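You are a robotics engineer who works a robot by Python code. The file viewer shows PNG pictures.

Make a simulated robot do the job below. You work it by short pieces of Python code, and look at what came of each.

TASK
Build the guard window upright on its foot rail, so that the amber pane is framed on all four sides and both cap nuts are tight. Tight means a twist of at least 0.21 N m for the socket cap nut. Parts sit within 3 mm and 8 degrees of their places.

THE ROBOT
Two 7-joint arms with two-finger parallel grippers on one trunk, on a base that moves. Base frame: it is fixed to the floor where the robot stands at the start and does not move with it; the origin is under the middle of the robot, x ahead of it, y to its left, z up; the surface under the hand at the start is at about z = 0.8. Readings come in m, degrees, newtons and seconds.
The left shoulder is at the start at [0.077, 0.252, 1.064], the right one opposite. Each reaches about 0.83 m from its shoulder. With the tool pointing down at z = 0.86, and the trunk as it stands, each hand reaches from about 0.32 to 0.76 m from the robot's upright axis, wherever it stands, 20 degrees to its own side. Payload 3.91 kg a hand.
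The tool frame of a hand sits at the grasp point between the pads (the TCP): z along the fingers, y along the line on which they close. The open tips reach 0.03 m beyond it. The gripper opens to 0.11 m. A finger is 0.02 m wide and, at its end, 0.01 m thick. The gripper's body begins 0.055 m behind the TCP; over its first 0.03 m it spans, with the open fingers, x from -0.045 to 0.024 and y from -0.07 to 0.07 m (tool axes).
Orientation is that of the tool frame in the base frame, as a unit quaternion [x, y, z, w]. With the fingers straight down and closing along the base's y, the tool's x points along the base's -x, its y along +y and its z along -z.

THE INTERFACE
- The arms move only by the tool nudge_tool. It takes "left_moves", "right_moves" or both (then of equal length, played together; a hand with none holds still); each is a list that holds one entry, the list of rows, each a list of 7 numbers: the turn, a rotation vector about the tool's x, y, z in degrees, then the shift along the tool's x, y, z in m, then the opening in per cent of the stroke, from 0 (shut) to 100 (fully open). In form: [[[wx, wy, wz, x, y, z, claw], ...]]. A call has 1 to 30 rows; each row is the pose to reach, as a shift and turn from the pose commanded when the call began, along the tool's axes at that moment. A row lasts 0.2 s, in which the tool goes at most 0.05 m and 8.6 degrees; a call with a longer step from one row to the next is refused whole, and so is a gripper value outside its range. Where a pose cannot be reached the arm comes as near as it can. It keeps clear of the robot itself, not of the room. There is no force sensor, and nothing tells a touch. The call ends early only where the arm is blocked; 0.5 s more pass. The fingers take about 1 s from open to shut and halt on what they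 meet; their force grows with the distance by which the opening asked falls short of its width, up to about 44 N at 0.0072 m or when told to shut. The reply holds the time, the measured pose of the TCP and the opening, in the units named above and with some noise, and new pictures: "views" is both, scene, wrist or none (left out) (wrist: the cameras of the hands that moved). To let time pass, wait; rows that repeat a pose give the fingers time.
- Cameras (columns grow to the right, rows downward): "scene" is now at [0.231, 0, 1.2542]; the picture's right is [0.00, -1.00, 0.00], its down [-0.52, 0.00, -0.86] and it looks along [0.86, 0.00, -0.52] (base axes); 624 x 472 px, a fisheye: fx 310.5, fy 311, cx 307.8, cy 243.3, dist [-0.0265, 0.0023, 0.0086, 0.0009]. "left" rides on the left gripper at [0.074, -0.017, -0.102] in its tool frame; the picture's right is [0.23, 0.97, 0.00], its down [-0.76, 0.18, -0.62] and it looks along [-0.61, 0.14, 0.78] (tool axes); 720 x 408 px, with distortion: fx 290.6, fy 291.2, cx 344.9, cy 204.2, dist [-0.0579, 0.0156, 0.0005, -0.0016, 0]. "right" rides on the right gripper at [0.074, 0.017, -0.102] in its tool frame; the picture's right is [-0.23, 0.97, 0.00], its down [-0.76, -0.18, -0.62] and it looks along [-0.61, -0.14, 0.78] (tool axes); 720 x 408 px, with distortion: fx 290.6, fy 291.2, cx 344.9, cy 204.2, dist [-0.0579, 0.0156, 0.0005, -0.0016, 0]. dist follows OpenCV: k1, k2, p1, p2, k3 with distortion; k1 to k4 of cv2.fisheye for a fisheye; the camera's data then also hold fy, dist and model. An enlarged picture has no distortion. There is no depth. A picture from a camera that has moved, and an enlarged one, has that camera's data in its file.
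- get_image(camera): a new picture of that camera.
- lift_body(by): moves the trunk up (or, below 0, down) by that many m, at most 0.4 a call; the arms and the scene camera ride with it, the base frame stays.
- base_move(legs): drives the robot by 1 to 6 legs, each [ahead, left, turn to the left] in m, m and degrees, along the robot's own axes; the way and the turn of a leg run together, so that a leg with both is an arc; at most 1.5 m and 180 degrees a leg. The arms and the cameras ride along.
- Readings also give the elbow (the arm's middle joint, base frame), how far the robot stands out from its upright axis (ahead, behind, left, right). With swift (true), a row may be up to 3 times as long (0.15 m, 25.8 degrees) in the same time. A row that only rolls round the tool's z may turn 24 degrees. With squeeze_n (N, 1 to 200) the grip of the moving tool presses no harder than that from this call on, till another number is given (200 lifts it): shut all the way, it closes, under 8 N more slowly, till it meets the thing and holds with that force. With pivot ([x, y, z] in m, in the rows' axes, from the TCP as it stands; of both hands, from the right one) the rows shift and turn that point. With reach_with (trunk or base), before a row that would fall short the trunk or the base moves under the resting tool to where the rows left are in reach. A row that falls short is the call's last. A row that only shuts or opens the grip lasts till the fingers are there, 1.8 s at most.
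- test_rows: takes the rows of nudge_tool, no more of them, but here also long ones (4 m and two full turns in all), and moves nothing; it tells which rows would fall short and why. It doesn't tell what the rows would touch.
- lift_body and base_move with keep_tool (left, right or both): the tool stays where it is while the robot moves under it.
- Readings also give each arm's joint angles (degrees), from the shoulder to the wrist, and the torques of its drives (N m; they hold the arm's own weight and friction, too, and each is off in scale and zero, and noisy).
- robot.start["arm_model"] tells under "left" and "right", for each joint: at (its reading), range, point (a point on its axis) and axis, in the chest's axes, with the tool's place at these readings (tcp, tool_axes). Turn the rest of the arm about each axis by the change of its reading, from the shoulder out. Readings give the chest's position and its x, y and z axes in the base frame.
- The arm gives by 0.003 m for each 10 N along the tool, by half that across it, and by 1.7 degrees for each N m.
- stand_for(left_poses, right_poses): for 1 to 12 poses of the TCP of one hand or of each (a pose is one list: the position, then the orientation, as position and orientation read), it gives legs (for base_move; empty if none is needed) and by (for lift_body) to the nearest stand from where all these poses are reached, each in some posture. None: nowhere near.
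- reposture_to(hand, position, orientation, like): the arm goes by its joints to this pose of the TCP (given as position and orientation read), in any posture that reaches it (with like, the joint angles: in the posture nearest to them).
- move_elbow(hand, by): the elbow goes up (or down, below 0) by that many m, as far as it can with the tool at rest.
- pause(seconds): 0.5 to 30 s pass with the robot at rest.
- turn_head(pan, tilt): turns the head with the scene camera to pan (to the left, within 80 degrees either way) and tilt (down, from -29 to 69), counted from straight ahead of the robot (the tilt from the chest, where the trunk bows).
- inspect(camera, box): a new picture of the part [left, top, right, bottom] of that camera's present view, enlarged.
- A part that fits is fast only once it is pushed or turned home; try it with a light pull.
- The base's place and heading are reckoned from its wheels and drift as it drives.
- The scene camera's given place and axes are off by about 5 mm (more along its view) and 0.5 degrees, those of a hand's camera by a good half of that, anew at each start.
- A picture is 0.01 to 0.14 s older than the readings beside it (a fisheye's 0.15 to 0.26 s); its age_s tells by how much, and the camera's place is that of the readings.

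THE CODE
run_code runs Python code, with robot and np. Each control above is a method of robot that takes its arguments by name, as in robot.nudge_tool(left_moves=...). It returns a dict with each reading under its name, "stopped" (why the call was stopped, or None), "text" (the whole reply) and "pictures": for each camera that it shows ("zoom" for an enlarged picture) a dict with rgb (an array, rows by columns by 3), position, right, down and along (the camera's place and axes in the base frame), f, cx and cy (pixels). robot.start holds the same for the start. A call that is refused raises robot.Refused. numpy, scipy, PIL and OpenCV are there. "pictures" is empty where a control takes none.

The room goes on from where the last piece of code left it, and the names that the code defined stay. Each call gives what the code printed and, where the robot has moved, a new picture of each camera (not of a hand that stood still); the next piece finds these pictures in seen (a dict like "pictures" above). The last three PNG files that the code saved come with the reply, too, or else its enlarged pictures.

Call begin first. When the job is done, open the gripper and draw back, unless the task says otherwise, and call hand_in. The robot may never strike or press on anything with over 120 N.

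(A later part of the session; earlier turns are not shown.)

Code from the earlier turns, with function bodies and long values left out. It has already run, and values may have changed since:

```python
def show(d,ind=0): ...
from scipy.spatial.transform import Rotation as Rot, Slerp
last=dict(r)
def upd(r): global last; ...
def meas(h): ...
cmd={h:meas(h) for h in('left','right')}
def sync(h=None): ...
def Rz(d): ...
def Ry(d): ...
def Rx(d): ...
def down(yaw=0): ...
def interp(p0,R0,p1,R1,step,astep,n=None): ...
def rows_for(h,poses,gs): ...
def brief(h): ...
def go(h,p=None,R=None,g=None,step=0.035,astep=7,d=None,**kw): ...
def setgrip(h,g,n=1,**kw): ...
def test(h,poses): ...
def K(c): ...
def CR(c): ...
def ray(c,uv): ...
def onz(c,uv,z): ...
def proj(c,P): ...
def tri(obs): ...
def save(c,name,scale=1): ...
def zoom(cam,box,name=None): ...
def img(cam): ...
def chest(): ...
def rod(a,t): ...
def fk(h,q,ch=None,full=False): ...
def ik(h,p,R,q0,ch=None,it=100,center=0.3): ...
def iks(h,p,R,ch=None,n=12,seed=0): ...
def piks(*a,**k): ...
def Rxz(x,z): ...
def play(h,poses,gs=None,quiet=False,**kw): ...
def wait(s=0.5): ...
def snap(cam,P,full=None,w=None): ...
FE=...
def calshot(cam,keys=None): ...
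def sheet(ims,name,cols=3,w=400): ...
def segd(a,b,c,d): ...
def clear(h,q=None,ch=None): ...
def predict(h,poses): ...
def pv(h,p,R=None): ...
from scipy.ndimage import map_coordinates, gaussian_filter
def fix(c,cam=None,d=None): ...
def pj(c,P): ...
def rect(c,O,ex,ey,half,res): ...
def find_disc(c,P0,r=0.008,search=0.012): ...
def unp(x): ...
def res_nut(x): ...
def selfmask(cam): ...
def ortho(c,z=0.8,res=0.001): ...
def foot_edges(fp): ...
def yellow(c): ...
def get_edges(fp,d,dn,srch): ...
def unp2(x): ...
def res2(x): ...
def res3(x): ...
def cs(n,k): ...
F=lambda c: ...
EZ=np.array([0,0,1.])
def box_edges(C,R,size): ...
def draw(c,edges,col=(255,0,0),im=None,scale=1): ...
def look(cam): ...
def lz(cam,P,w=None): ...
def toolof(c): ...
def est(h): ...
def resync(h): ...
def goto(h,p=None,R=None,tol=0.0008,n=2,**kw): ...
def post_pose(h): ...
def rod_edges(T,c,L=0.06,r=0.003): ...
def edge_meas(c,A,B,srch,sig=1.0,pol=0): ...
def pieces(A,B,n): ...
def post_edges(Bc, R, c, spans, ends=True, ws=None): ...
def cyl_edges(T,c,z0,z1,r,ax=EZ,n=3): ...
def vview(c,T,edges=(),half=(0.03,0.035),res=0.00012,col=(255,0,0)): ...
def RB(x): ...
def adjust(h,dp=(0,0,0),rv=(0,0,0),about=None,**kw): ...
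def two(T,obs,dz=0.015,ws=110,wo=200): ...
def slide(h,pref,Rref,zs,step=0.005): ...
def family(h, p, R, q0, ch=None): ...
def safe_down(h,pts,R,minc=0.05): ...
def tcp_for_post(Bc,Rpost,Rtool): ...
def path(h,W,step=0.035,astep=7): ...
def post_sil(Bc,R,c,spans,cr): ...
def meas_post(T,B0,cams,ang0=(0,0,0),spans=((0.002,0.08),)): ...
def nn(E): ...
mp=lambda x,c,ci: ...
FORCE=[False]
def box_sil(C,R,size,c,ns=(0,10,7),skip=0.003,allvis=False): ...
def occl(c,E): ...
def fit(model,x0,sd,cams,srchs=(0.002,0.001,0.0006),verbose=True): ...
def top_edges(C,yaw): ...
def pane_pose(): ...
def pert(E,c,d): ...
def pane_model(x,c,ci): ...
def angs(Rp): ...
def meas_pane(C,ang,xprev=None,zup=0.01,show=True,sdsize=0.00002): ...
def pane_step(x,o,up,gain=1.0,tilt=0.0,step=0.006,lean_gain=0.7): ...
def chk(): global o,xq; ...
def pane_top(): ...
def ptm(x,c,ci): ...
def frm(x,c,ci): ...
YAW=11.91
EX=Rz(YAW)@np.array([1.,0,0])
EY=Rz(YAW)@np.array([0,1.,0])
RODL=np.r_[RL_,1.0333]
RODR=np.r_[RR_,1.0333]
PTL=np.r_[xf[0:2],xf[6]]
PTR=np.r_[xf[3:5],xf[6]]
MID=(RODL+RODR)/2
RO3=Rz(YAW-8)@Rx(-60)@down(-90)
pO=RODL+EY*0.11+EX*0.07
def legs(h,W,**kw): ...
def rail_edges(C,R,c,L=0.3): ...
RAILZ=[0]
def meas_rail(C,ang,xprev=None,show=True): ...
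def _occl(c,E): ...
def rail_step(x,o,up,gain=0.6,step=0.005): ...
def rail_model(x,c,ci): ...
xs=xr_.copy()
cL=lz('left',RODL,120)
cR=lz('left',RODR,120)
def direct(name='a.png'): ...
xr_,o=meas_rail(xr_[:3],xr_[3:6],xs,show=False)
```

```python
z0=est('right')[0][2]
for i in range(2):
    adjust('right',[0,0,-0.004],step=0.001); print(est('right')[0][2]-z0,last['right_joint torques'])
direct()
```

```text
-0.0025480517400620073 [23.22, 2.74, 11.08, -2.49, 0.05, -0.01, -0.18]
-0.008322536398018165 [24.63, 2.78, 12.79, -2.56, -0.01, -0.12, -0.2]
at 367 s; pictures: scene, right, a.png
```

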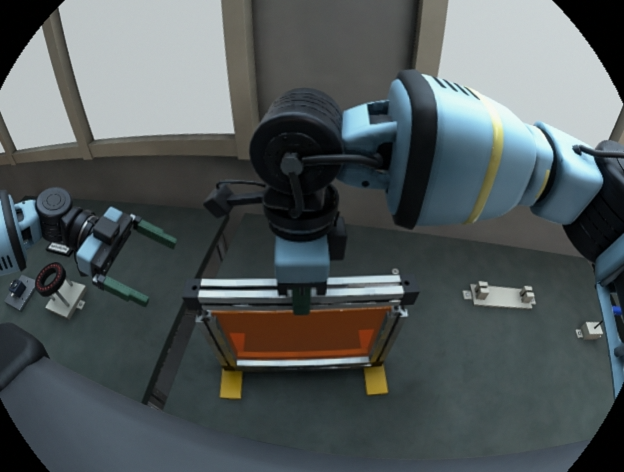

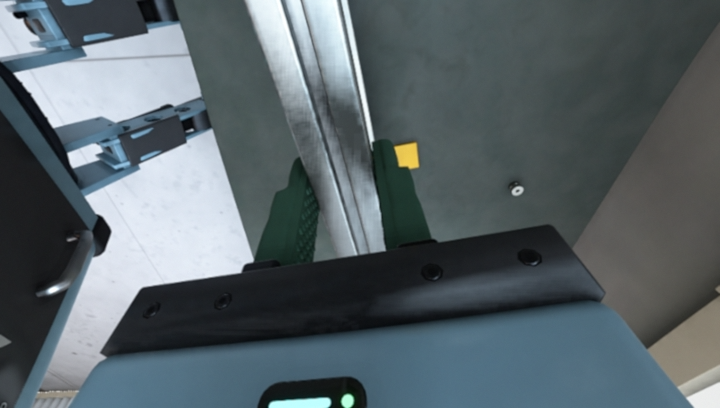

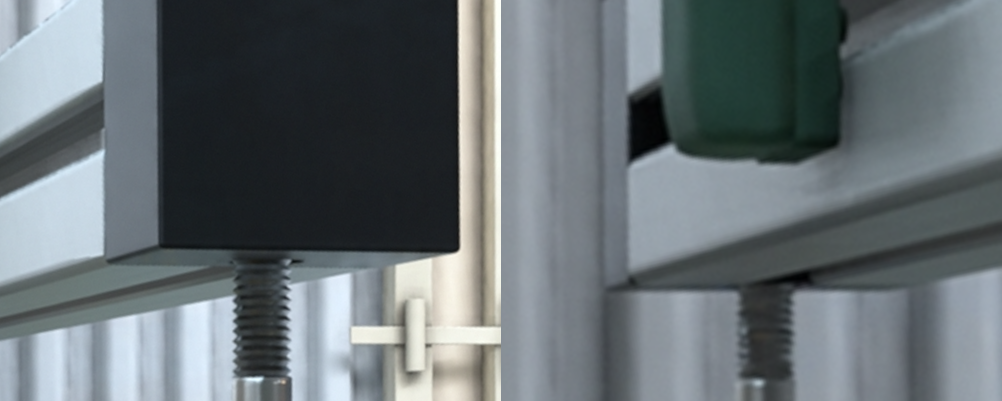

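```python
z0=est('right')[0][2]
adjust('right',[0,0,-0.011],step=0.002); print(est('right')[0]-[0,0,z0],last['right_joint torques'])
adjust('right',[0,0,-0.011],step=0.002); print(est('right')[0]-[0,0,z0],last['right_joint torques'])
t0=last['right_joint torques'][2]
for i in range(3):
    adjust('right',[0,0,-0.0025],step=0.001); print(est('right')[0]-[0,0,z0],last['right_joint torques'])
    if last['right_joint torques'][2]<t0-2.5: break
c=lz('left',MID*[1,1,0]+[0,0,1.0]+EY*0.06,200); save(c['rgb'][::-1,::-1].copy(),'a.png')
```

```text
[ 0.3894  0.1934 -0.0111] [25.14, 2.31, 12.67, -2.64, 0.01, -0.12, -0.15]
[ 0.3891  0.1918 -0.0226] [25.3, 2.27, 12.91, -2.39, 0.05, -0.06, -0.15]
[ 0.3903  0.1927 -0.0251] [25.65, 1.77, 12.77, -2.27, 0.02, -0.1, -0.19]
[ 0.3907  0.1927 -0.0275] [25.08, 2.33, 12.8, -2.25, 0.02, -0.11, -0.12]
[ 0.3905  0.1923 -0.0305] [25.14, 2.12, 12.76, -2.17, 0.01, -0.11, -0.11]
at 376 s; pictures: scene, right, a.png
```

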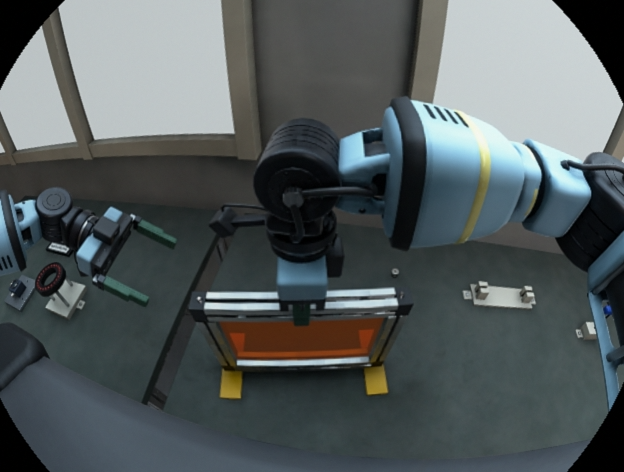

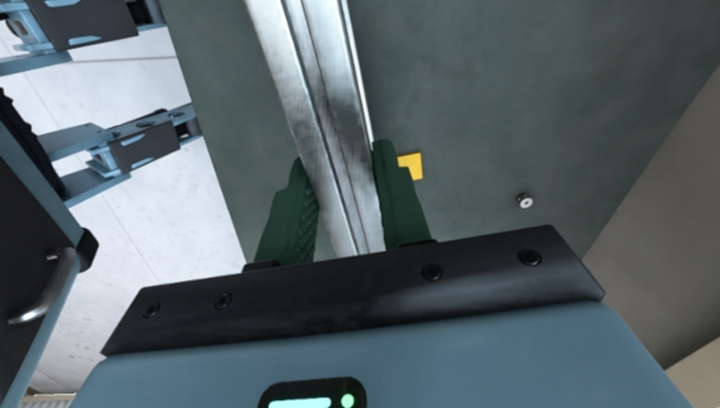

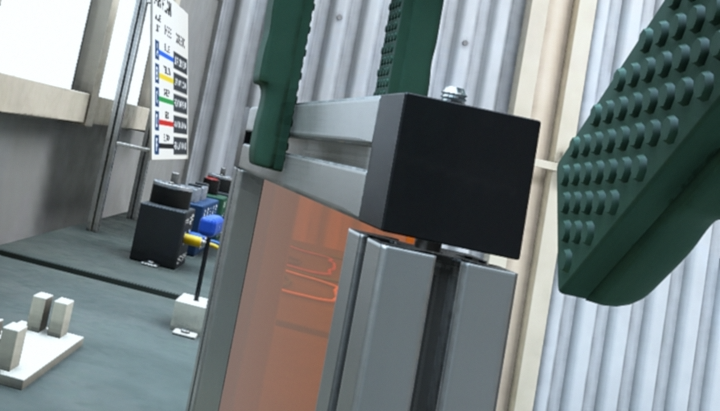

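```python
for i in range(4):
    adjust('right',[0,0,-0.0015],step=0.001); print(est('right')[0]-[0,0,z0],last['right_joint torques'])
    if last['right_joint torques'][2]<t0-2.5: break
setgrip('right',35,n=3,quiet=True); setgrip('right',60,n=2,quiet=True); resync('right')
go('right',d=[0,0,0.05],step=0.012); go('right',[0.46,0.0,1.12],step=0.03); wait()
c=lz('left',MID*[1,1,0]+[0,0,1.0]+EY*0.06,200); save(c['rgb'][::-1,::-1].copy(),'a.png')
sheet([lz('scene',RODL-[0,0,0.02],60),lz('scene',RODR-[0,0,0.02],60)],'b.png',2,500)
```

```text
[ 0.3894  0.1922 -0.03  ] [23.85, 1.38, 11.8, -2.01, 0.12, -0.11, -0.2]
[ 0.3895  0.1921 -0.0305] [21.52, 1.61, 9.68, -1.99, 0.03, -0.29, -0.17]
right t 381.4 p [0.3882 0.195  1.0805] err mm [-1.8  3.6  1.5] rot err [-0.05  0.08  0.08] w 0.0657 q [125.3, 5.7, -88.8, 98.3, -76.3, 89.7, -9.2]
right t 383.3 p [0.4604 0.0039 1.1197] err mm [ 0.4  3.9 -0.3] rot err [0.03 0.01 0.08] w 0.0657 q [128.0, 34.1, -87.6, 103.3, -74.1, 97.0, -31.4]
at 384 s; pictures: scene, right, a.png, b.png
```

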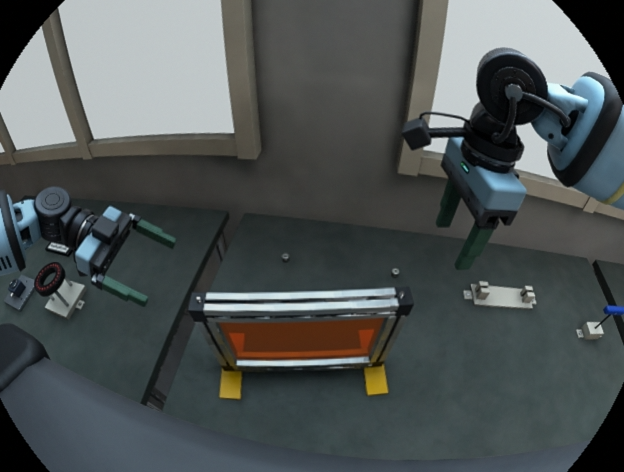

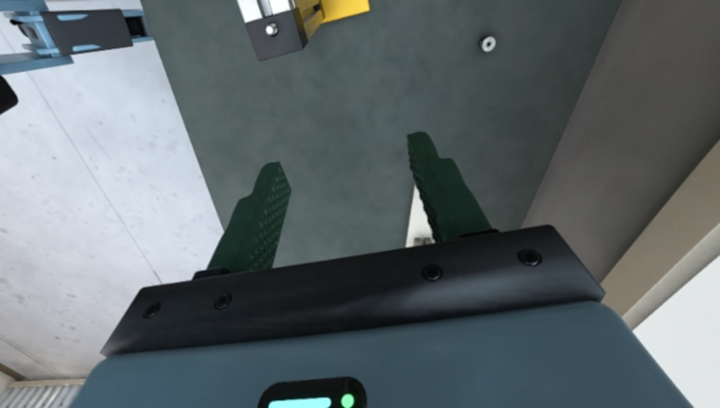

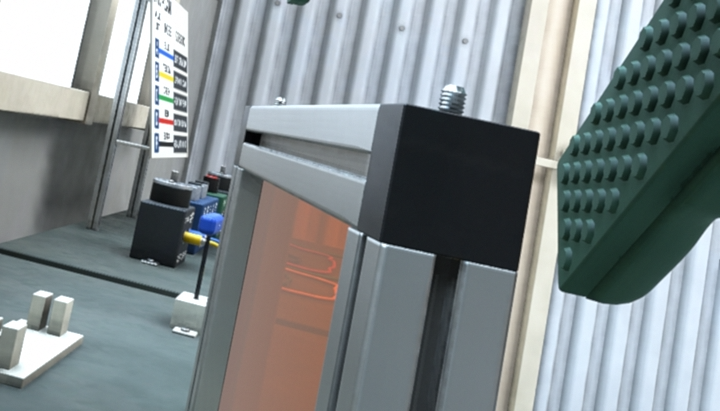

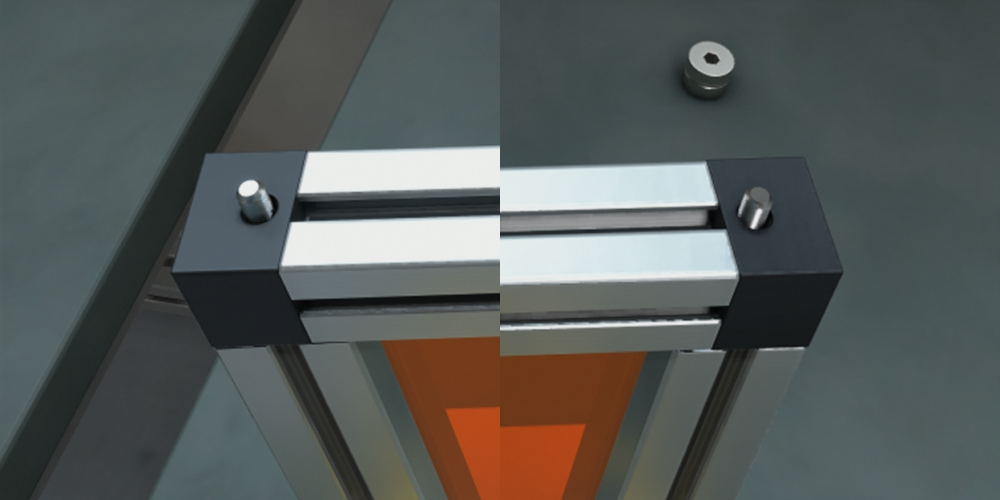

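```python
c=lz('left',FE['nutL'],120); save(vview(c,FE['nutL']-[0,0,0.007],half=(0.02,0.02),res=0.0001),'b.png')
resync('left'); go('left',d=[0,0.03,0.13],quiet=True); go('right',[0.50,-0.05,1.17],down(0),quiet=True,g=40)
upd(robot.lift_body(by=-0.06)); wait(); resync('left'); resync('right'); print(cmd['left'][0],cmd['right'][0],last['chest position'])
NR=np.array([0.6432,0.0195,0.8147])
pv('right',[NR[0],NR[1],0.833],down(0))
safe_down('right',[[0.62,0.01,1.0],[NR[0],NR[1],0.92],[NR[0],NR[1],0.865]],down(0)); print(last['right_elbow'])
c=lz('right',NR,160); Pc,rad,q,vis=find_disc(c,NR,r=0.0083); print(Pc,rad,q,toolof(c)[0]); save(c,'a.png')
```

```text
[0.4075 0.4778 1.0951] [ 0.5002 -0.0486  1.1113] [0.0489, 0.14, 1.1279]
(((np.float64(0.103), 'fore', 'rodR'), np.float64(0.0), 31), array([ 108.,   13.,  -87.,   53.,  -98.,   84., -139.]), np.float64(0.0), 3)
every row is in reach
right at [0.6197 0.0082 1.0017] err [-0.3 -1.8  1.7] [-0.05  0.   -0.05] w 0.044 q [121.5, 18.8, -84.5, 65.8, -89.5, 97.5, -132.9] clear 0.16
right at [0.6436 0.0209 0.9171] err [ 0.4  1.4 -2.9] [ 0.08 -0.06  0.08] w 0.044 q [114.5, 13.6, -87.3, 55.8, -93.6, 89.8, -138.0] clear 0.123
right at [0.6441 0.0215 0.8673] err [0.9 2.  2.3] [ 0.04 -0.04  0.03] w 0.044 q [110.2, 12.9, -88.8, 54.3, -95.6, 85.4, -138.6] clear 0.108
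[0.3959, -0.1586, 1.0839]
[0.6438 0.0194 0.8147] 0.008519041333807742 0.9166666666666666 [0.6445 0.0215 0.8672]
at 396 s; pictures: scene, right, left, b.png, a.png
```

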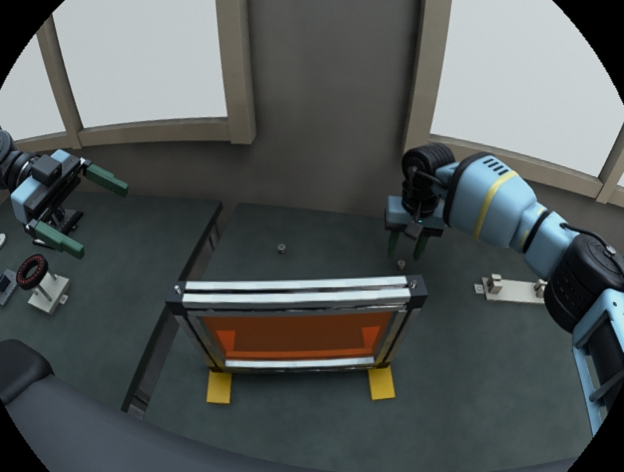

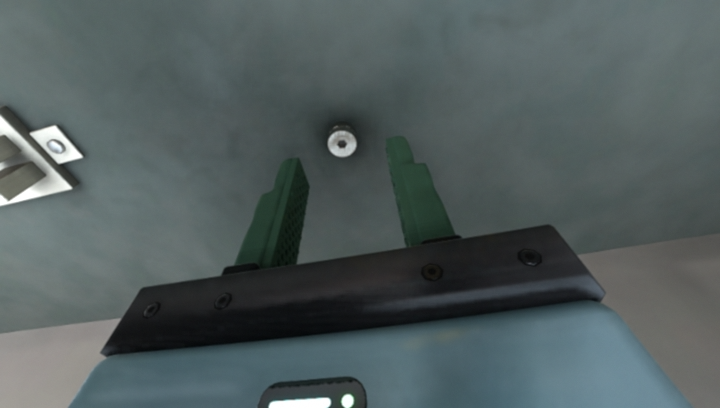

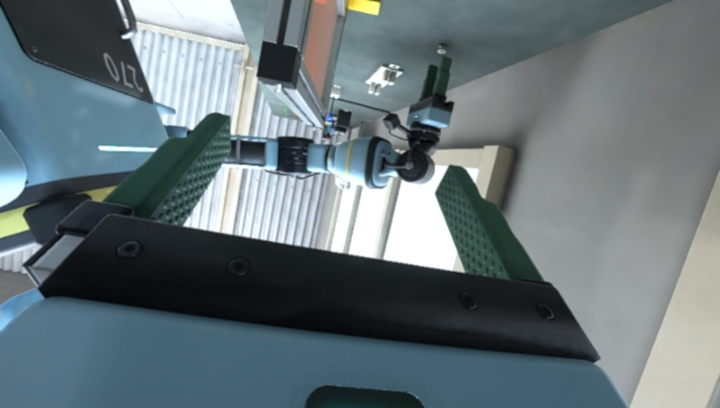

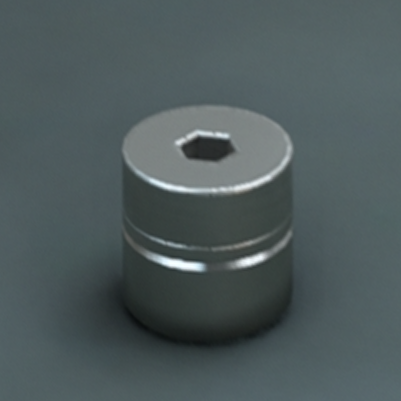

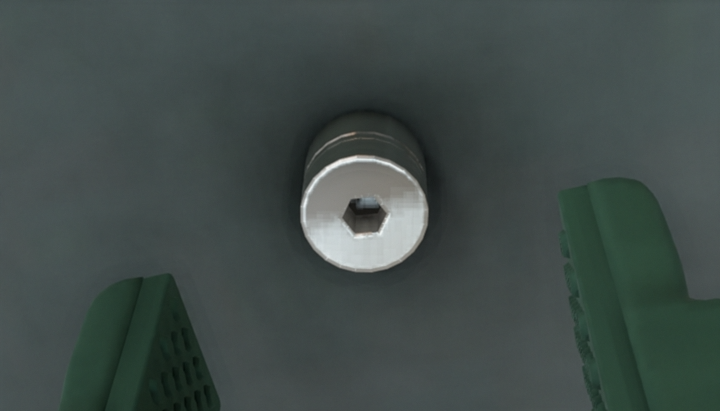

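```python
def nut_rel(h,P0,w=160):
    c=lz(h,P0,w); Pc,rad,q,vis=find_disc(c,P0,r=0.0084,search=0.008); p,R=toolof(c)
    return Pc,p,R,rad,q,c
def pick_nut(h,N,R):
    for z in(0.848,0.838,0.8345):
        Pc,p,Rt,rad,q,c=nut_rel(h,N); ax=p+Rt[:,2]*((p[2]-N[2])/-Rt[2,2]); print('nut-axis',np.round((Pc-ax)*1e3,1),'z',p[2],rad,q)
        adjust(h,np.r_[0.8*(Pc-ax)[:2],z-p[2]],0.7*Rot.from_matrix(R@Rt.T).as_rotvec(),step=0.005)
    Pc,p,Rt,rad,q,c=nut_rel(h,N); print('before',Rt.T@(Pc-p),p[2],rad,q)
    setgrip(h,22,n=3,quiet=True); setgrip(h,0,squeeze_n=10,quiet=True); setgrip(h,0,n=3,squeeze_n=30); wait()
    Pc,p,Rt,rad,q,c=nut_rel(h,N); T=Rt.T@(Pc-p); print('gripped',T,p[2],rad,q); save(c,'a.png')
    return T
NUT_T=pick_nut('right',NR,down(0))
```

```text
nut-axis [-0.7 -2.2  0. ] z 0.8672424151367945 0.008520800044891176 0.9166666666666666
nut-axis [-0.4  1.   0. ] z 0.8459672162042128 0.008462495654719794 0.9305555555555556
nut-axis [-0.4 -0.   0. ] z 0.8377290549284693 0.008530332149152926 0.9166666666666666
before [-0.0004  0.0002  0.0206] 0.8353413442205543 0.00851924458573386 0.9166666666666666
right t 403.2 p [0.6423 0.0188 0.8355] err mm [-0.5 -1.7 -1.3] rot err [-0.51 -0.06  0.1 ] w 0.0165 q [107.6, 12.3, -89.9, 52.8, -97.0, 82.6, -139.1]
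gripped [-0.0004 -0.0005  0.0207] 0.8354444512366871 0.008429752708342309 0.6111111111111112
at 404 s; pictures: scene, right, a.png
```

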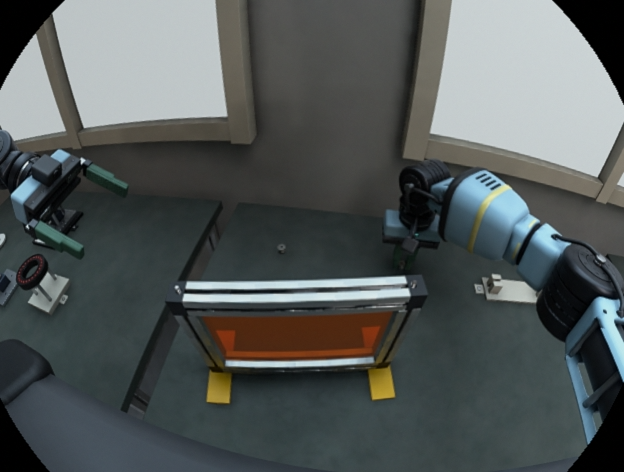

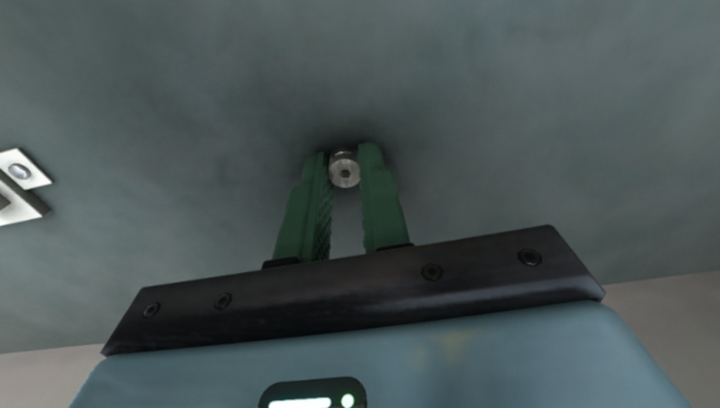

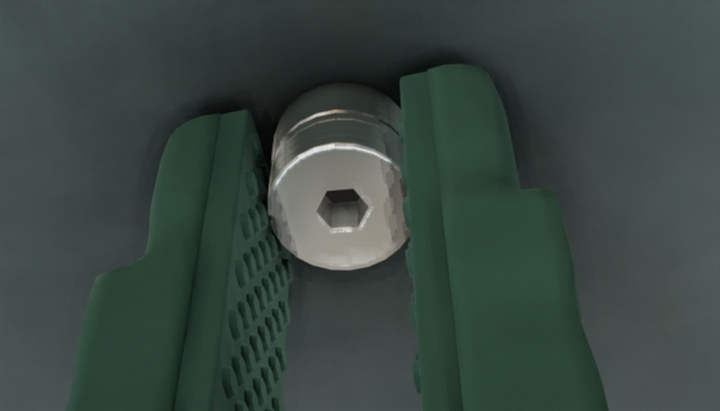

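```python
resync('right'); go('right',d=[0,0,0.03],step=0.01,quiet=True); go('right',[0.60,0.0,1.0],step=0.03,quiet=True); go('right',[0.54,0.0,1.11],down(YAW),step=0.03,quiet=True)
NUTH=0.0147
goto('right',RODR+[0,0,0.03+NUTH+NUT_T[2]],down(YAW),step=0.025,n=0)
goto('right',RODR+[0,0,0.010+NUTH+NUT_T[2]],down(YAW),step=0.01,n=0); print(last['right_elbow'])
resync('left'); pO2=pO+[0,0,0.028]-EY*0.02; legs('left',[(pO2,RO3)],step=0.02)
cs_=lz('scene',RODR+[0,0,0.005],60); cl_=lz('left',RODR+[0,0,0.005],120); co_=lz('right',RODR+[0,0,0.01],160)
save(np.hstack([vview(c,RODR+[0,0,0.005],half=(0.022,0.025),res=0.00011) for c in(cs_,cl_)]),'a.png'); save(co_,'b.png')
```

```text
right at [0.4179 0.0623 1.1001] err [0.2 1.6 1.3] [-0.16  0.03 -0.05] w 0.0165 q [137.5, 26.3, -83.1, 107.6, -68.3, 99.1, -107.9] clear 0.103
right at [0.4166 0.0593 1.0767] err [-1.2 -1.4 -2. ] [ 0.46  0.05 -0.15] w 0.0165 q [135.1, 27.5, -84.1, 110.2, -70.7, 97.0, -107.2] clear 0.079
[0.3614, -0.2428, 1.2153]
left [0.4102 0.425  1.0512] [-13.5, 95.7, 42.8, 116.7, 149.9, -60.1, -72.0] [0.117, 0.7236, 1.1477] (np.float64(0.139), 'hand', 'rodL')
at 413 s; pictures: scene, right, left, a.png, b.png
```

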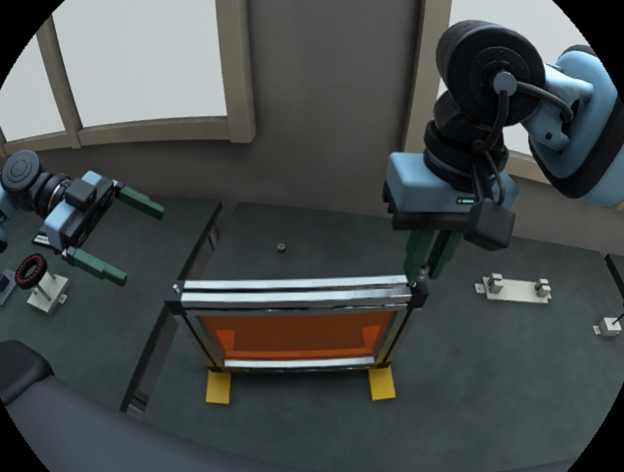

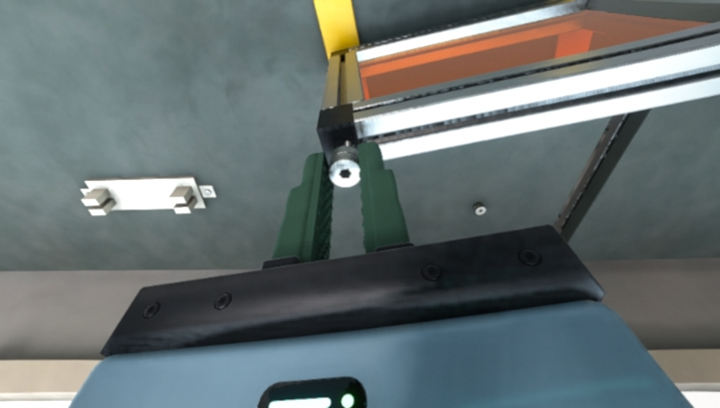

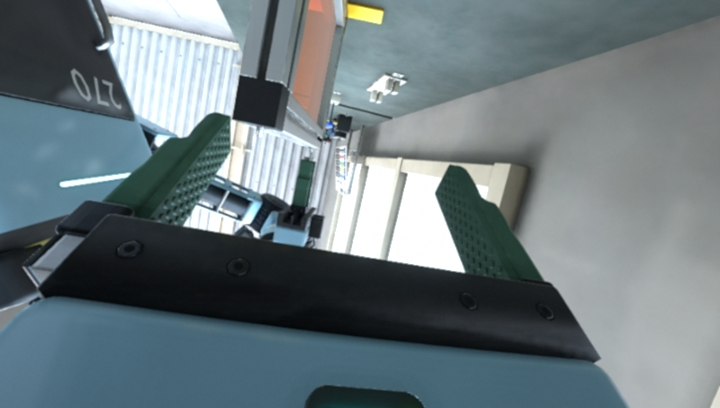

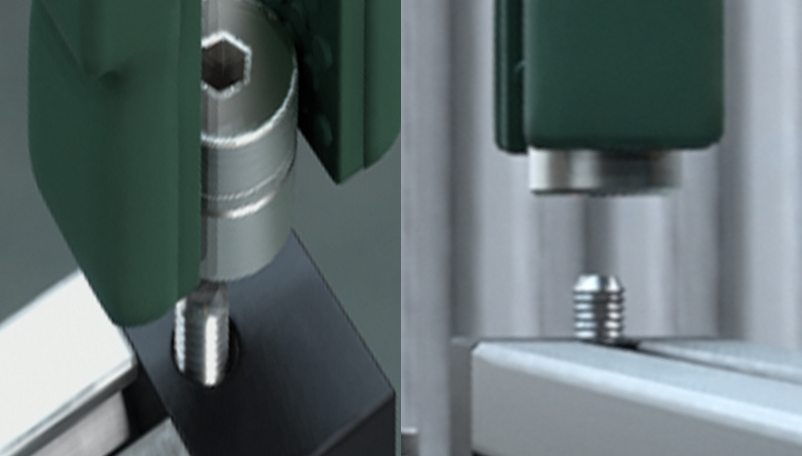

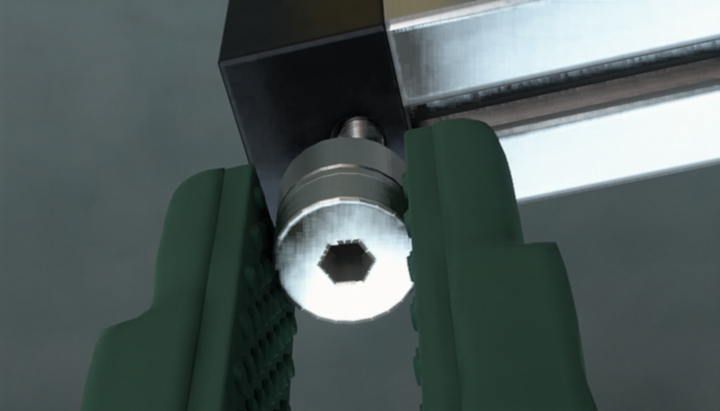

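```python
def nutviews(T,obs,own=None,dz=0.003):
    cs_=lz('scene',T+[0,0,dz],52); cl_=lz(obs,T+[0,0,dz],120)
    ims=[vview(c,T+[0,0,dz],half=(0.02,0.02),res=0.0001) for c in(cs_,cl_)]
    if own: ims.append(vview(lz(own,T+[0,0,dz],120),T+[0,0,dz],half=(0.02,0.02),res=0.0001))
    for im in ims:
        for k in range(0,401,50): im[-8:,k:k+1]=(255,255,0)
    save(np.hstack(ims),'a.png')
    print('right dirs',[np.round(np.cross(T-c['position'],EZ)[:2]/np.linalg.norm((T-c['position'])[:2]),2) for c in(cs_,cl_)])
adjust('right',[0.0006,0.0016,-0.0062],[np.radians(-0.2),0,0],about=RODR+[0,0,0.01],step=0.002); print(est('right')[0],last['right_joint torques'])
nutviews(RODR,'left','right')
```

```text
[0.4184 0.0612 1.0714] [23.06, 1.08, 11.29, -2.84, 0.03, -0.08, -0.15]
right dirs [array([-0.36, -0.93]), array([-1.  , -0.06])]
at 415 s; pictures: scene, right, a.png
```

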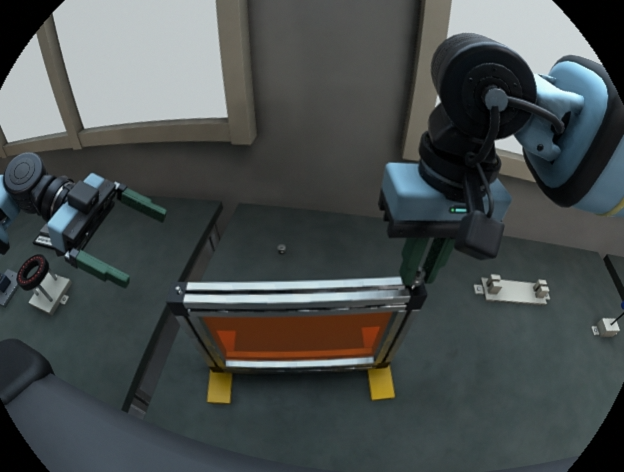

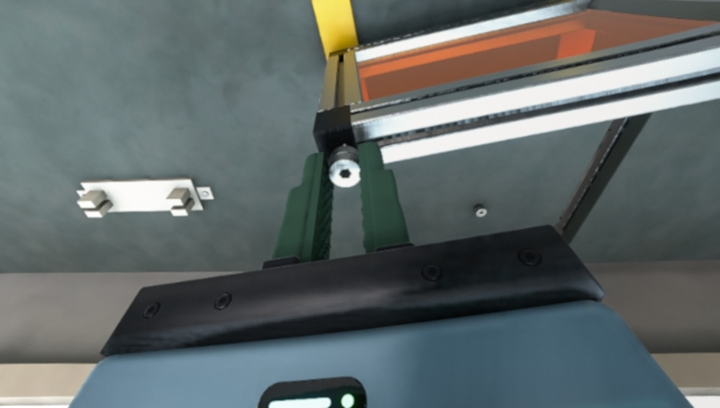

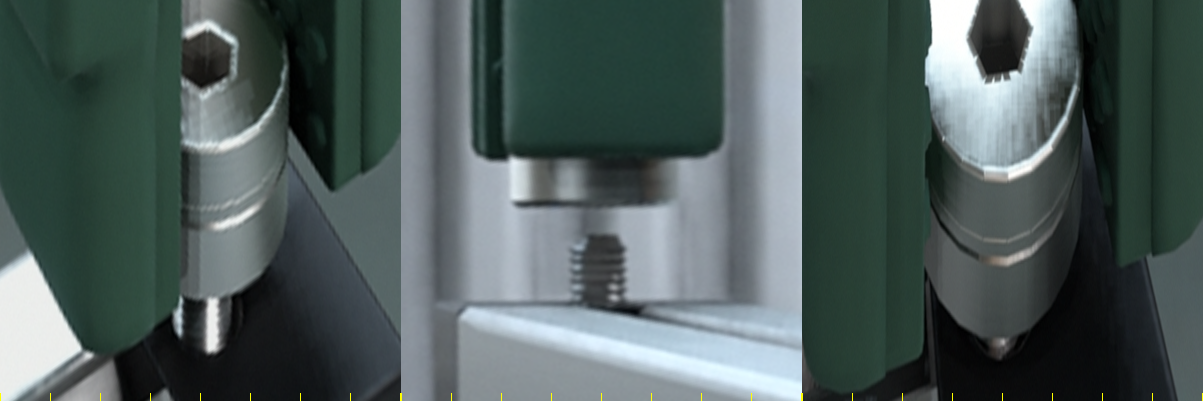

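```python
def wrench(h,tq0):
    q=last[h+'_joint angles']; P,R,pts,axs=fk(h,q,None,True); J=np.r_[np.cross(axs,P-pts).T,axs.T]
    dt=np.array(last[h+'_joint torques'])-tq0; w=1/np.array([.35,.35,.25,.15,.04,.03,.025])
    A=np.r_[-J.T*w[:,None],np.diag([.01,.01,.01,3,3,.5])]
    return np.linalg.lstsq(A,np.r_[dt*w,np.zeros(6)],rcond=None)[0]   # force and torque on the hand
tq0=np.array(last['right_joint torques']); z0=est('right')[0][2]
for dz in(-0.002,-0.0015,-0.0015,-0.001,-0.001,-0.001):
    adjust('right',[0,0,dz],step=0.001); w=wrench('right',tq0); print(np.round((est('right')[0]-[*RODR[:2],z0])*1e3,1),np.round(w,2),last['right_joint torques'])
    if w[2]>3: break
nutviews(RODR,'left','right')
```

```text
[ 0.6  1.6 -0.9] [-1.07 -1.52  1.16  0.28 -0.19  0.02] [22.86, 0.49, 10.57, -3.01, 0.02, -0.09, -0.13]
[ 0.5  0.8 -2.3] [-1.41 -1.22 -0.83  0.2  -0.27  0.01] [23.49, 0.79, 11.18, -3.31, 0.04, -0.11, -0.14]
[ 0.5  0.2 -3.2] [-2.83 -0.86  0.83  0.18 -0.13  0.03] [22.87, 1.1, 10.85, -3.55, -0.38, -0.1, -0.12]
[ 1.3  1.1 -4.7] [-2.39 -1.17  0.    0.22 -0.27  0.02] [23.33, 0.93, 10.85, -3.51, -0.15, -0.1, -0.13]
[ 1.3  1.1 -4.6] [-5.19 -0.38  3.37  0.36 -0.31  0.01] [22.22, 1.36, 9.55, -3.96, -0.66, 0.15, -0.14]
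right dirs [array([-0.36, -0.93]), array([-1.  , -0.06])]
at 421 s; pictures: scene, right, a.png
```

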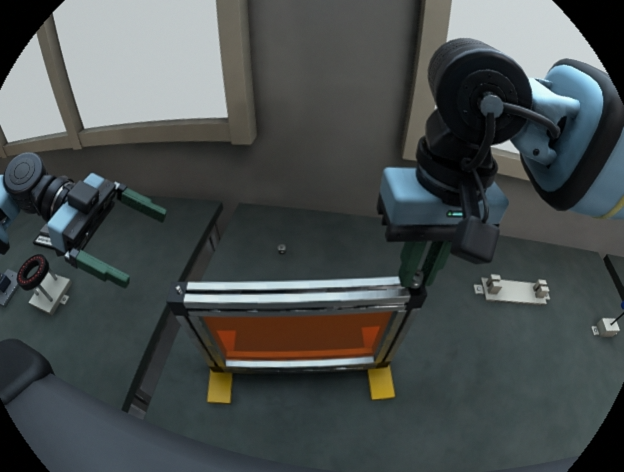

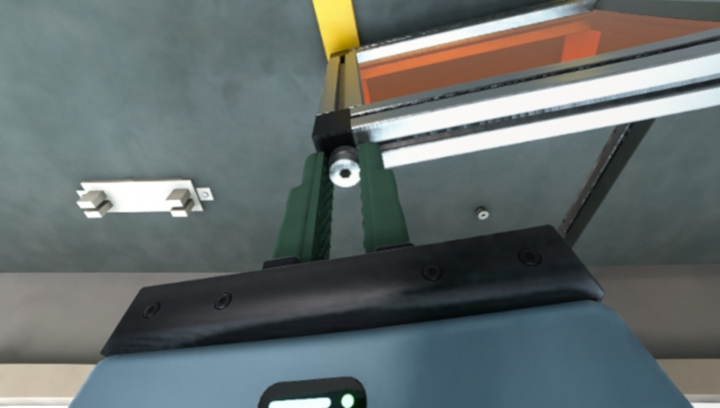

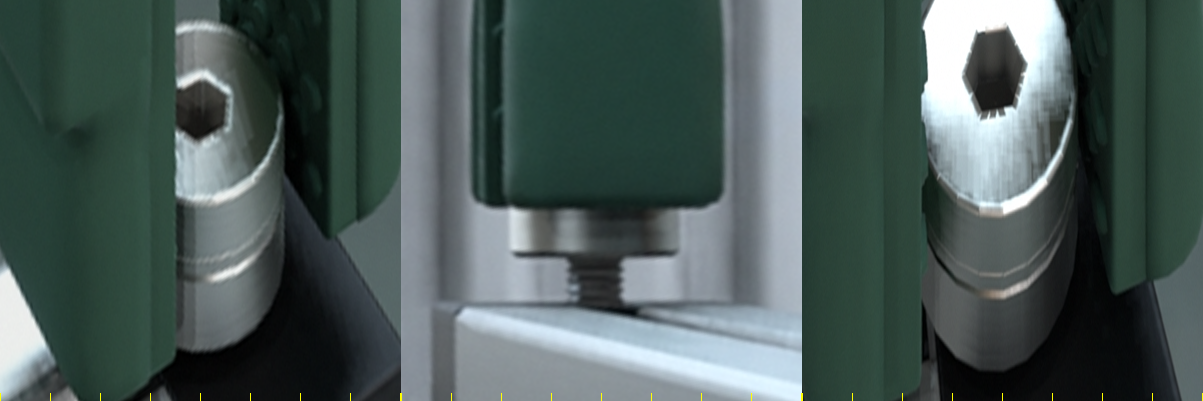

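```python
adjust('right',[-0.0005,0,0],step=0.001); print(np.round(wrench('right',tq0),2))
def turn(h,deg,pitch=0.001,per=7.5,dp=(0,0,0)):
    p,R=cmd[h]; n=int(np.ceil(abs(deg)/per))
    r=play(h,[(p+np.array(dp)*i/n-EZ*pitch*deg/360*i/n,Rz(-deg*i/n)@R) for i in range(1,n+1)],quiet=True); return r
for i in range(6):
    if last['right_joint angles'][6]>120: break
    r=turn('right',45); w=wrench('right',tq0); pe=est('right')[0]
    print(last['right_joint angles'],np.round((pe-[*RODR[:2],z0])*1e3,1),np.round(w[:3],1),'t7',last['right_joint torques'][6])
    if r.get('bad') or abs(last['right_joint torques'][6]-tq0[6])>0.3: break
wait(); nutviews(RODR,'left','right')
```

```text
[-2.12  2.36  4.92 -0.06 -0.25  0.  ]
[136.6, 27.6, -89.7, 110.8, -70.6, 92.2, -63.3] [ 0.7  0.2 -5. ] [-5.   3.2  5. ] t7 -0.14
[142.3, 27.3, -95.1, 111.2, -67.8, 88.1, -19.2] [-0.5  0.6 -5.9] [-2.5  1.7  4.2] t7 -0.13
[146.7, 26.6, -100.1, 110.9, -64.9, 84.4, 23.7] [ 0.3  0.2 -5.8] [-6.9 -3.   8.4] t7 -0.12
[152.3, 25.2, -106.8, 110.6, -60.7, 79.4, 66.2] [-0.4  0.6 -6. ] [-8.4 -1.6  6. ] t7 -0.12
[152.4, 25.3, -107.1, 110.7, -60.6, 79.1, 110.6] [ 0.6  0.2 -6.2] [-8.4  1.6  6.2] t7 -0.1
[155.4, 24.4, -110.2, 110.6, -58.4, 76.8, 154.1] [ 0.2  0.5 -5.8] [-8.5 -1.9  2.7] t7 -0.11
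right dirs [array([-0.36, -0.93]), array([-1.  , -0.06])]
at 432 s; pictures: scene, right, a.png
```

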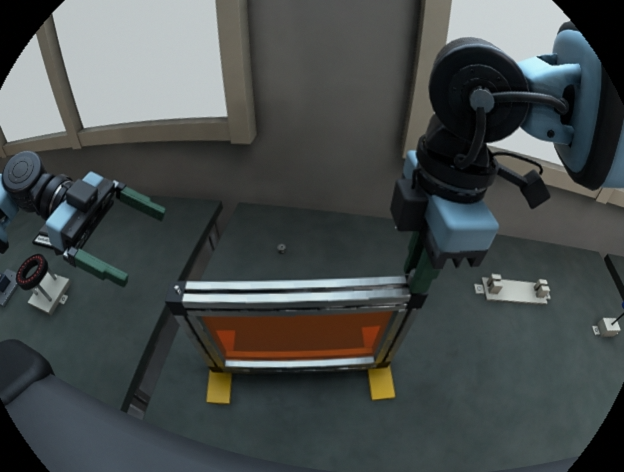

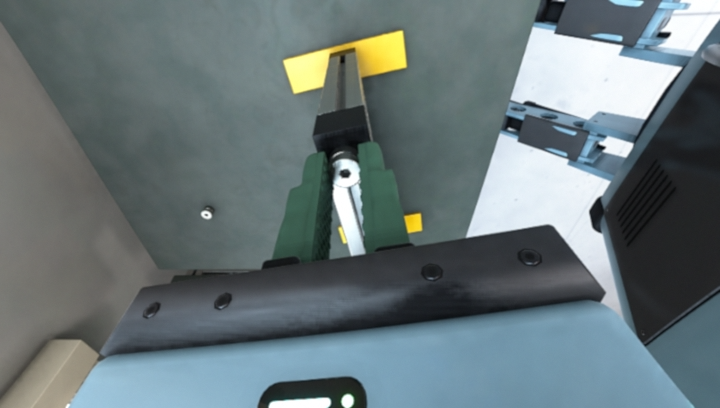

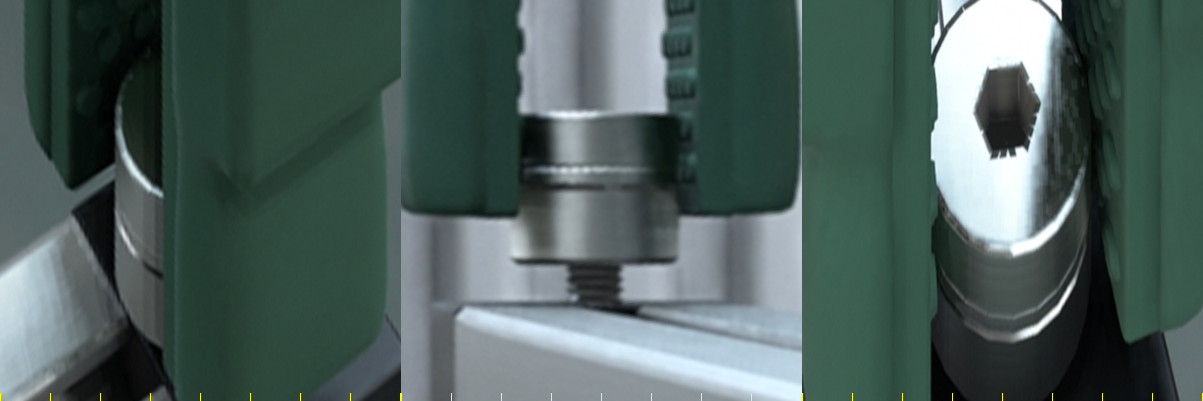

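```python
def rewind(h,to=-160):
    for k in range(4):
        d=last[h+'_joint angles'][6]-to
        if d<12: break
        turn(h,-min(d,160),pitch=0,per=20)
    wait()
def center_on(h,N,zt=0.0207,tol=0.0005,n=4):
    for k in range(n):
        Pc,p,Rt,rad,q,c=nut_rel(h,N); ax=p+Rt[:,2]*((p[2]-N[2])/-Rt[2,2]); e=np.r_[(Pc-ax)[:2],N[2]+zt-p[2]]
        if q<0.5 or not 0.008<rad<0.009 or np.linalg.norm(e)>0.006: print('doubt',e,rad,q); save(c,'b.png'); return None
        if np.linalg.norm(e[:2])<tol and abs(e[2])<0.001: break
        if k<n-1: adjust(h,0.6*e,0.5*np.cross(Rt[:,2],-EZ),about=ax,step=0.002)
    print(' centred',np.round(e*1e3,1),'nut',Pc,'tilt',round(np.degrees(np.linalg.norm(Rt[:2,2])),2)); return Pc
def stroke(h,N,lim=0.25,chunk=60,sq=30,end=165):
    setgrip(h,30,n=2,quiet=True); rewind(h); resync(h)
    Pc=center_on(h,N)
    if Pc is None: return N,'doubt'
    t7=last[h+'_joint torques'][6]
    setgrip(h,20,n=2,quiet=True); setgrip(h,0,squeeze_n=10,quiet=True); setgrip(h,0,n=1,squeeze_n=sq,quiet=True)
    N=Pc.copy(); log=[]; st='ok'
    while last[h+'_joint angles'][6]<end-10:
        d=min(chunk,end-last[h+'_joint angles'][6]); r=turn(h,d); N[2]-=0.001*d/360; tq=last[h+'_joint torques'][6]-t7; log.append(round(tq,2))
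        if r.get('bad'): st='bad'; break
        if abs(tq)>lim: st='torque'; break
    print(' t7',log,last[h+'_joint angles'],np.round((est(h)[0]-N)*1e3,1)); return N,st
NP=np.r_[RODR[:2],1.0254+0.0043+NUTH]
NP,st=stroke('right',NP); print(NP,st)
wait(); nutviews(RODR,'left')
```

```text
centred [-0.3  0.3  0.1] nut [0.4178 0.0615 1.0444] tilt 0.34
 t7 [0.04, 0.0, -0.05, 0.03, 0.03, 0.02] [155.6, 24.5, -110.9, 110.8, -58.4, 76.3, 163.3] [ 1.2 -1.8 21.4]
[0.4178 0.0615 1.0435] ok
right dirs [array([-0.36, -0.93]), array([-1.  , -0.06])]
at 454 s; pictures: scene, right, a.png
```

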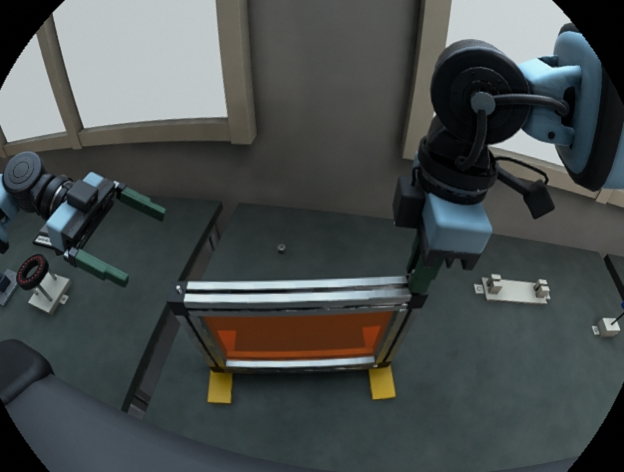

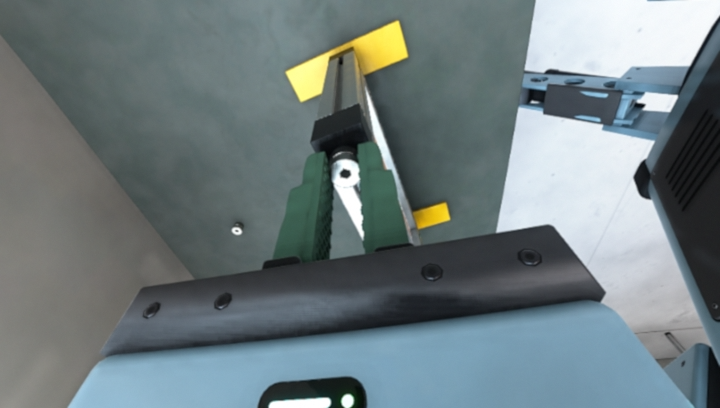

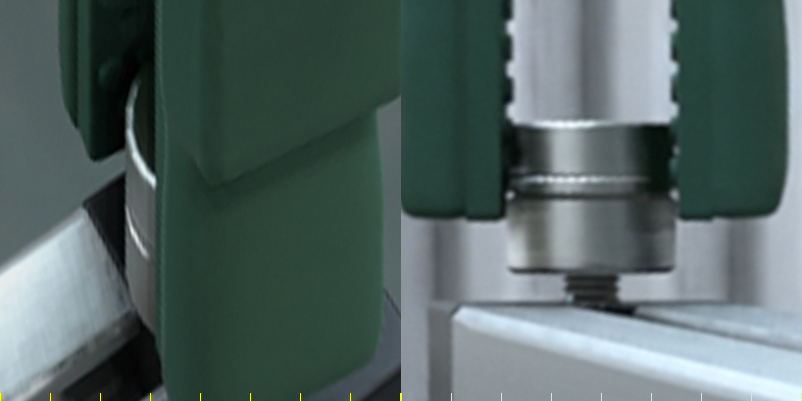

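```python
for i in range(3):
    NP,st=stroke('right',NP,lim=0.15); print(NP,st)
    if st!='ok': break
wait(); nutviews(RODR,'left')
```

```text
centred [ 0.3 -0.3 -0.7] nut [0.4187 0.0596 1.0435] tilt 0.21
 t7 [-0.11, -0.02, -0.11, -0.02, -0.03, -0.02] [158.2, 23.8, -113.5, 111.3, -56.8, 73.6, 162.8] [-0.8  0.8 20.9]
[0.4187 0.0596 1.0426] ok
 centred [0.1 0.4 0.1] nut [0.4177 0.0599 1.0426] tilt 0.1
 t7 [-0.03, 0.08, 0.06, -0.03, 0.08, 0.04] [157.1, 23.7, -112.9, 110.8, -57.2, 74.6, 162.9] [ 1.9  0.  19.8]
[0.4177 0.0599 1.0416] ok
 centred [-0.3 -0.2  1.3] nut [0.4188 0.0589 1.0416] tilt 0.44
 t7 [0.04, 0.08, 0.01, 0.0, -0.01, 0.05] [156.6, 23.8, -112.9, 111.0, -58.0, 74.4, 162.8] [ 0.7  1.3 20.7]
[0.4188 0.0589 1.0407] ok
right dirs [array([-0.36, -0.93]), array([-1.  , -0.06])]
at 521 s; pictures: scene, right, a.png
```

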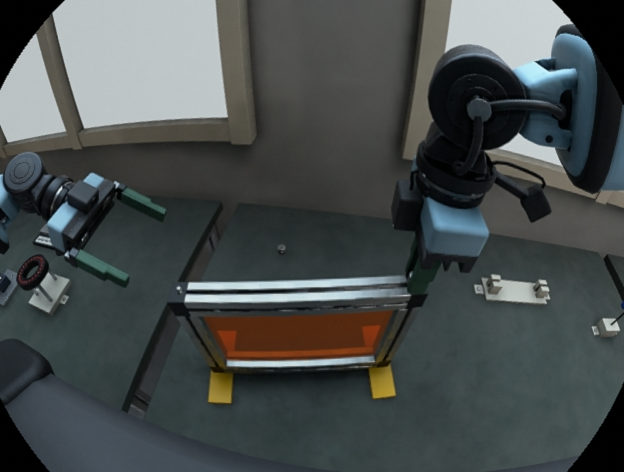

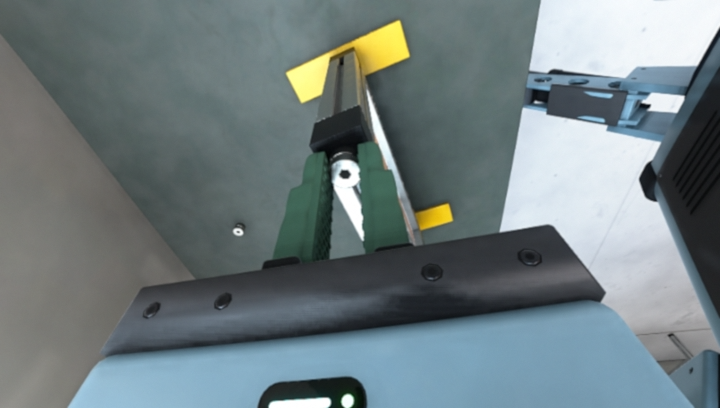

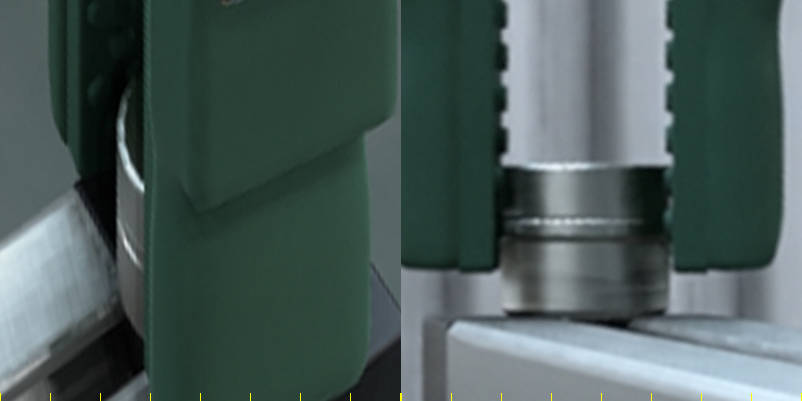

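```python
def hex_angle(c,Pc):
    im,P=rect(c,Pc,[1,0,0],[0,1,0],0.006,0.00004); g=gaussian_filter(np.sqrt(im.astype(float).mean(2)),1.5); gy,gx=np.gradient(g)
    n=im.shape[0]//2; yy,xx=np.mgrid[:im.shape[0],:im.shape[1]]; xx=xx-n; yy=yy-n; rr=np.hypot(xx,yy)*0.04; m=(rr>2.2)&(rr<3.5)
    z=(gx+1j*gy); w=np.abs(z)**2*m; s=(w*np.exp(6j*np.angle(z))).sum()/w.sum()
    return np.degrees(np.angle(s))/6%60,abs(s)   # direction of a flat's normal, world, mod 60
def tool_yaw(R): return np.degrees(np.arctan2(-R[1,0],-R[0,0]))
def finish(h,N,lim,sq=200,chunk=15,end=165,regrip=True,maxslip=25):
    if regrip:
        setgrip(h,30,n=2,quiet=True); rewind(h); resync(h); N=center_on(h,N)
        setgrip(h,20,n=2,quiet=True)
        t=[]
        for i in range(4): wait(); t.append(last[h+'_joint torques'][6])
        T7[h]=np.mean(t); print('t7 zero',t)
        setgrip(h,0,squeeze_n=10,quiet=True); setgrip(h,0,n=2,squeeze_n=sq,quiet=True)
    prev=None; slip=0
    while last[h+'_joint angles'][6]<end-5:
        Pc,p,Rt,rad,q,c=nut_rel(h,N); a,s=hex_angle(c,Pc); rel=(a-tool_yaw(Rt))%60
        if prev is not None: slip+=(rel-prev+30)%60-30
        prev=rel; tq=last[h+'_joint torques'][6]-T7[h]
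        print('j7',last[h+'_joint angles'][6],'t7',round(tq,2),'hex',round(a,1),round(s,2),'slip',round(slip,1),'nut',Pc[:2])
        if abs(tq)>lim or slip>maxslip: break
        r=turn(h,chunk,per=5,pitch=0.0007)
        if r.get('bad'): break
    return N
T7={}
NP=finish('right',NP,0.3)
```

```text
centred [-0.3  0.3 -0.5] nut [0.4212 0.0604 1.0407] tilt 0.27
t7 zero [-0.15, -0.18, -0.17, -0.16]
j7 -159.9 t7 0.05 hex 21.5 0.48 slip 0 nut [0.4215 0.0604]
j7 -145.6 t7 0.05 hex 7.3 0.42 slip 0.6 nut [0.4211 0.0604]
j7 -130.4 t7 0.06 hex 51.1 0.4 slip -0.2 nut [0.4209 0.0598]
j7 -115.9 t7 0.06 hex 35.9 0.43 slip -0.7 nut [0.4213 0.0605]
j7 -100.5 t7 0.02 hex 21.3 0.53 slip 0.2 nut [0.42   0.0601]
j7 -86.2 t7 -0.01 hex 6.5 0.56 slip 0.1 nut [0.4221 0.0592]
j7 -71.6 t7 0.02 hex 51.8 0.63 slip 0.3 nut [0.4214 0.0597]
j7 -56.8 t7 0.05 hex 36.6 0.68 slip 0.1 nut [0.4201 0.0599]
j7 -42.3 t7 0.06 hex 21.9 0.63 slip 0.5 nut [0.42   0.0597]
j7 -27.9 t7 0.1 hex 7.3 0.54 slip 0.7 nut [0.4207 0.0607]
j7 -13.3 t7 0.14 hex 48.4 0.32 slip -3.4 nut [0.4211 0.0589]
j7 1.6 t7 0.16 hex 36.6 0.49 slip -0.1 nut [0.4201 0.0599]
j7 15.9 t7 0.2 hex 27.5 0.49 slip 5.8 nut [0.4194 0.0612]
j7 30.6 t7 0.16 hex 26.1 0.43 slip 19.6 nut [0.4206 0.0613]
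j7 44.4 t7 0.18 hex 14.0 0.4 slip 22.0 nut [0.4216 0.0598]
j7 59.2 t7 0.22 hex 0.3 0.49 slip 23.7 nut [0.4206 0.0607]
j7 73.0 t7 0.26 hex 51.6 0.67 slip 29.6 nut [0.4207 0.0599]
at 547 s; pictures: scene, right, 1309_zoom.png, 1312_zoom.png, 1315_zoom.png
```

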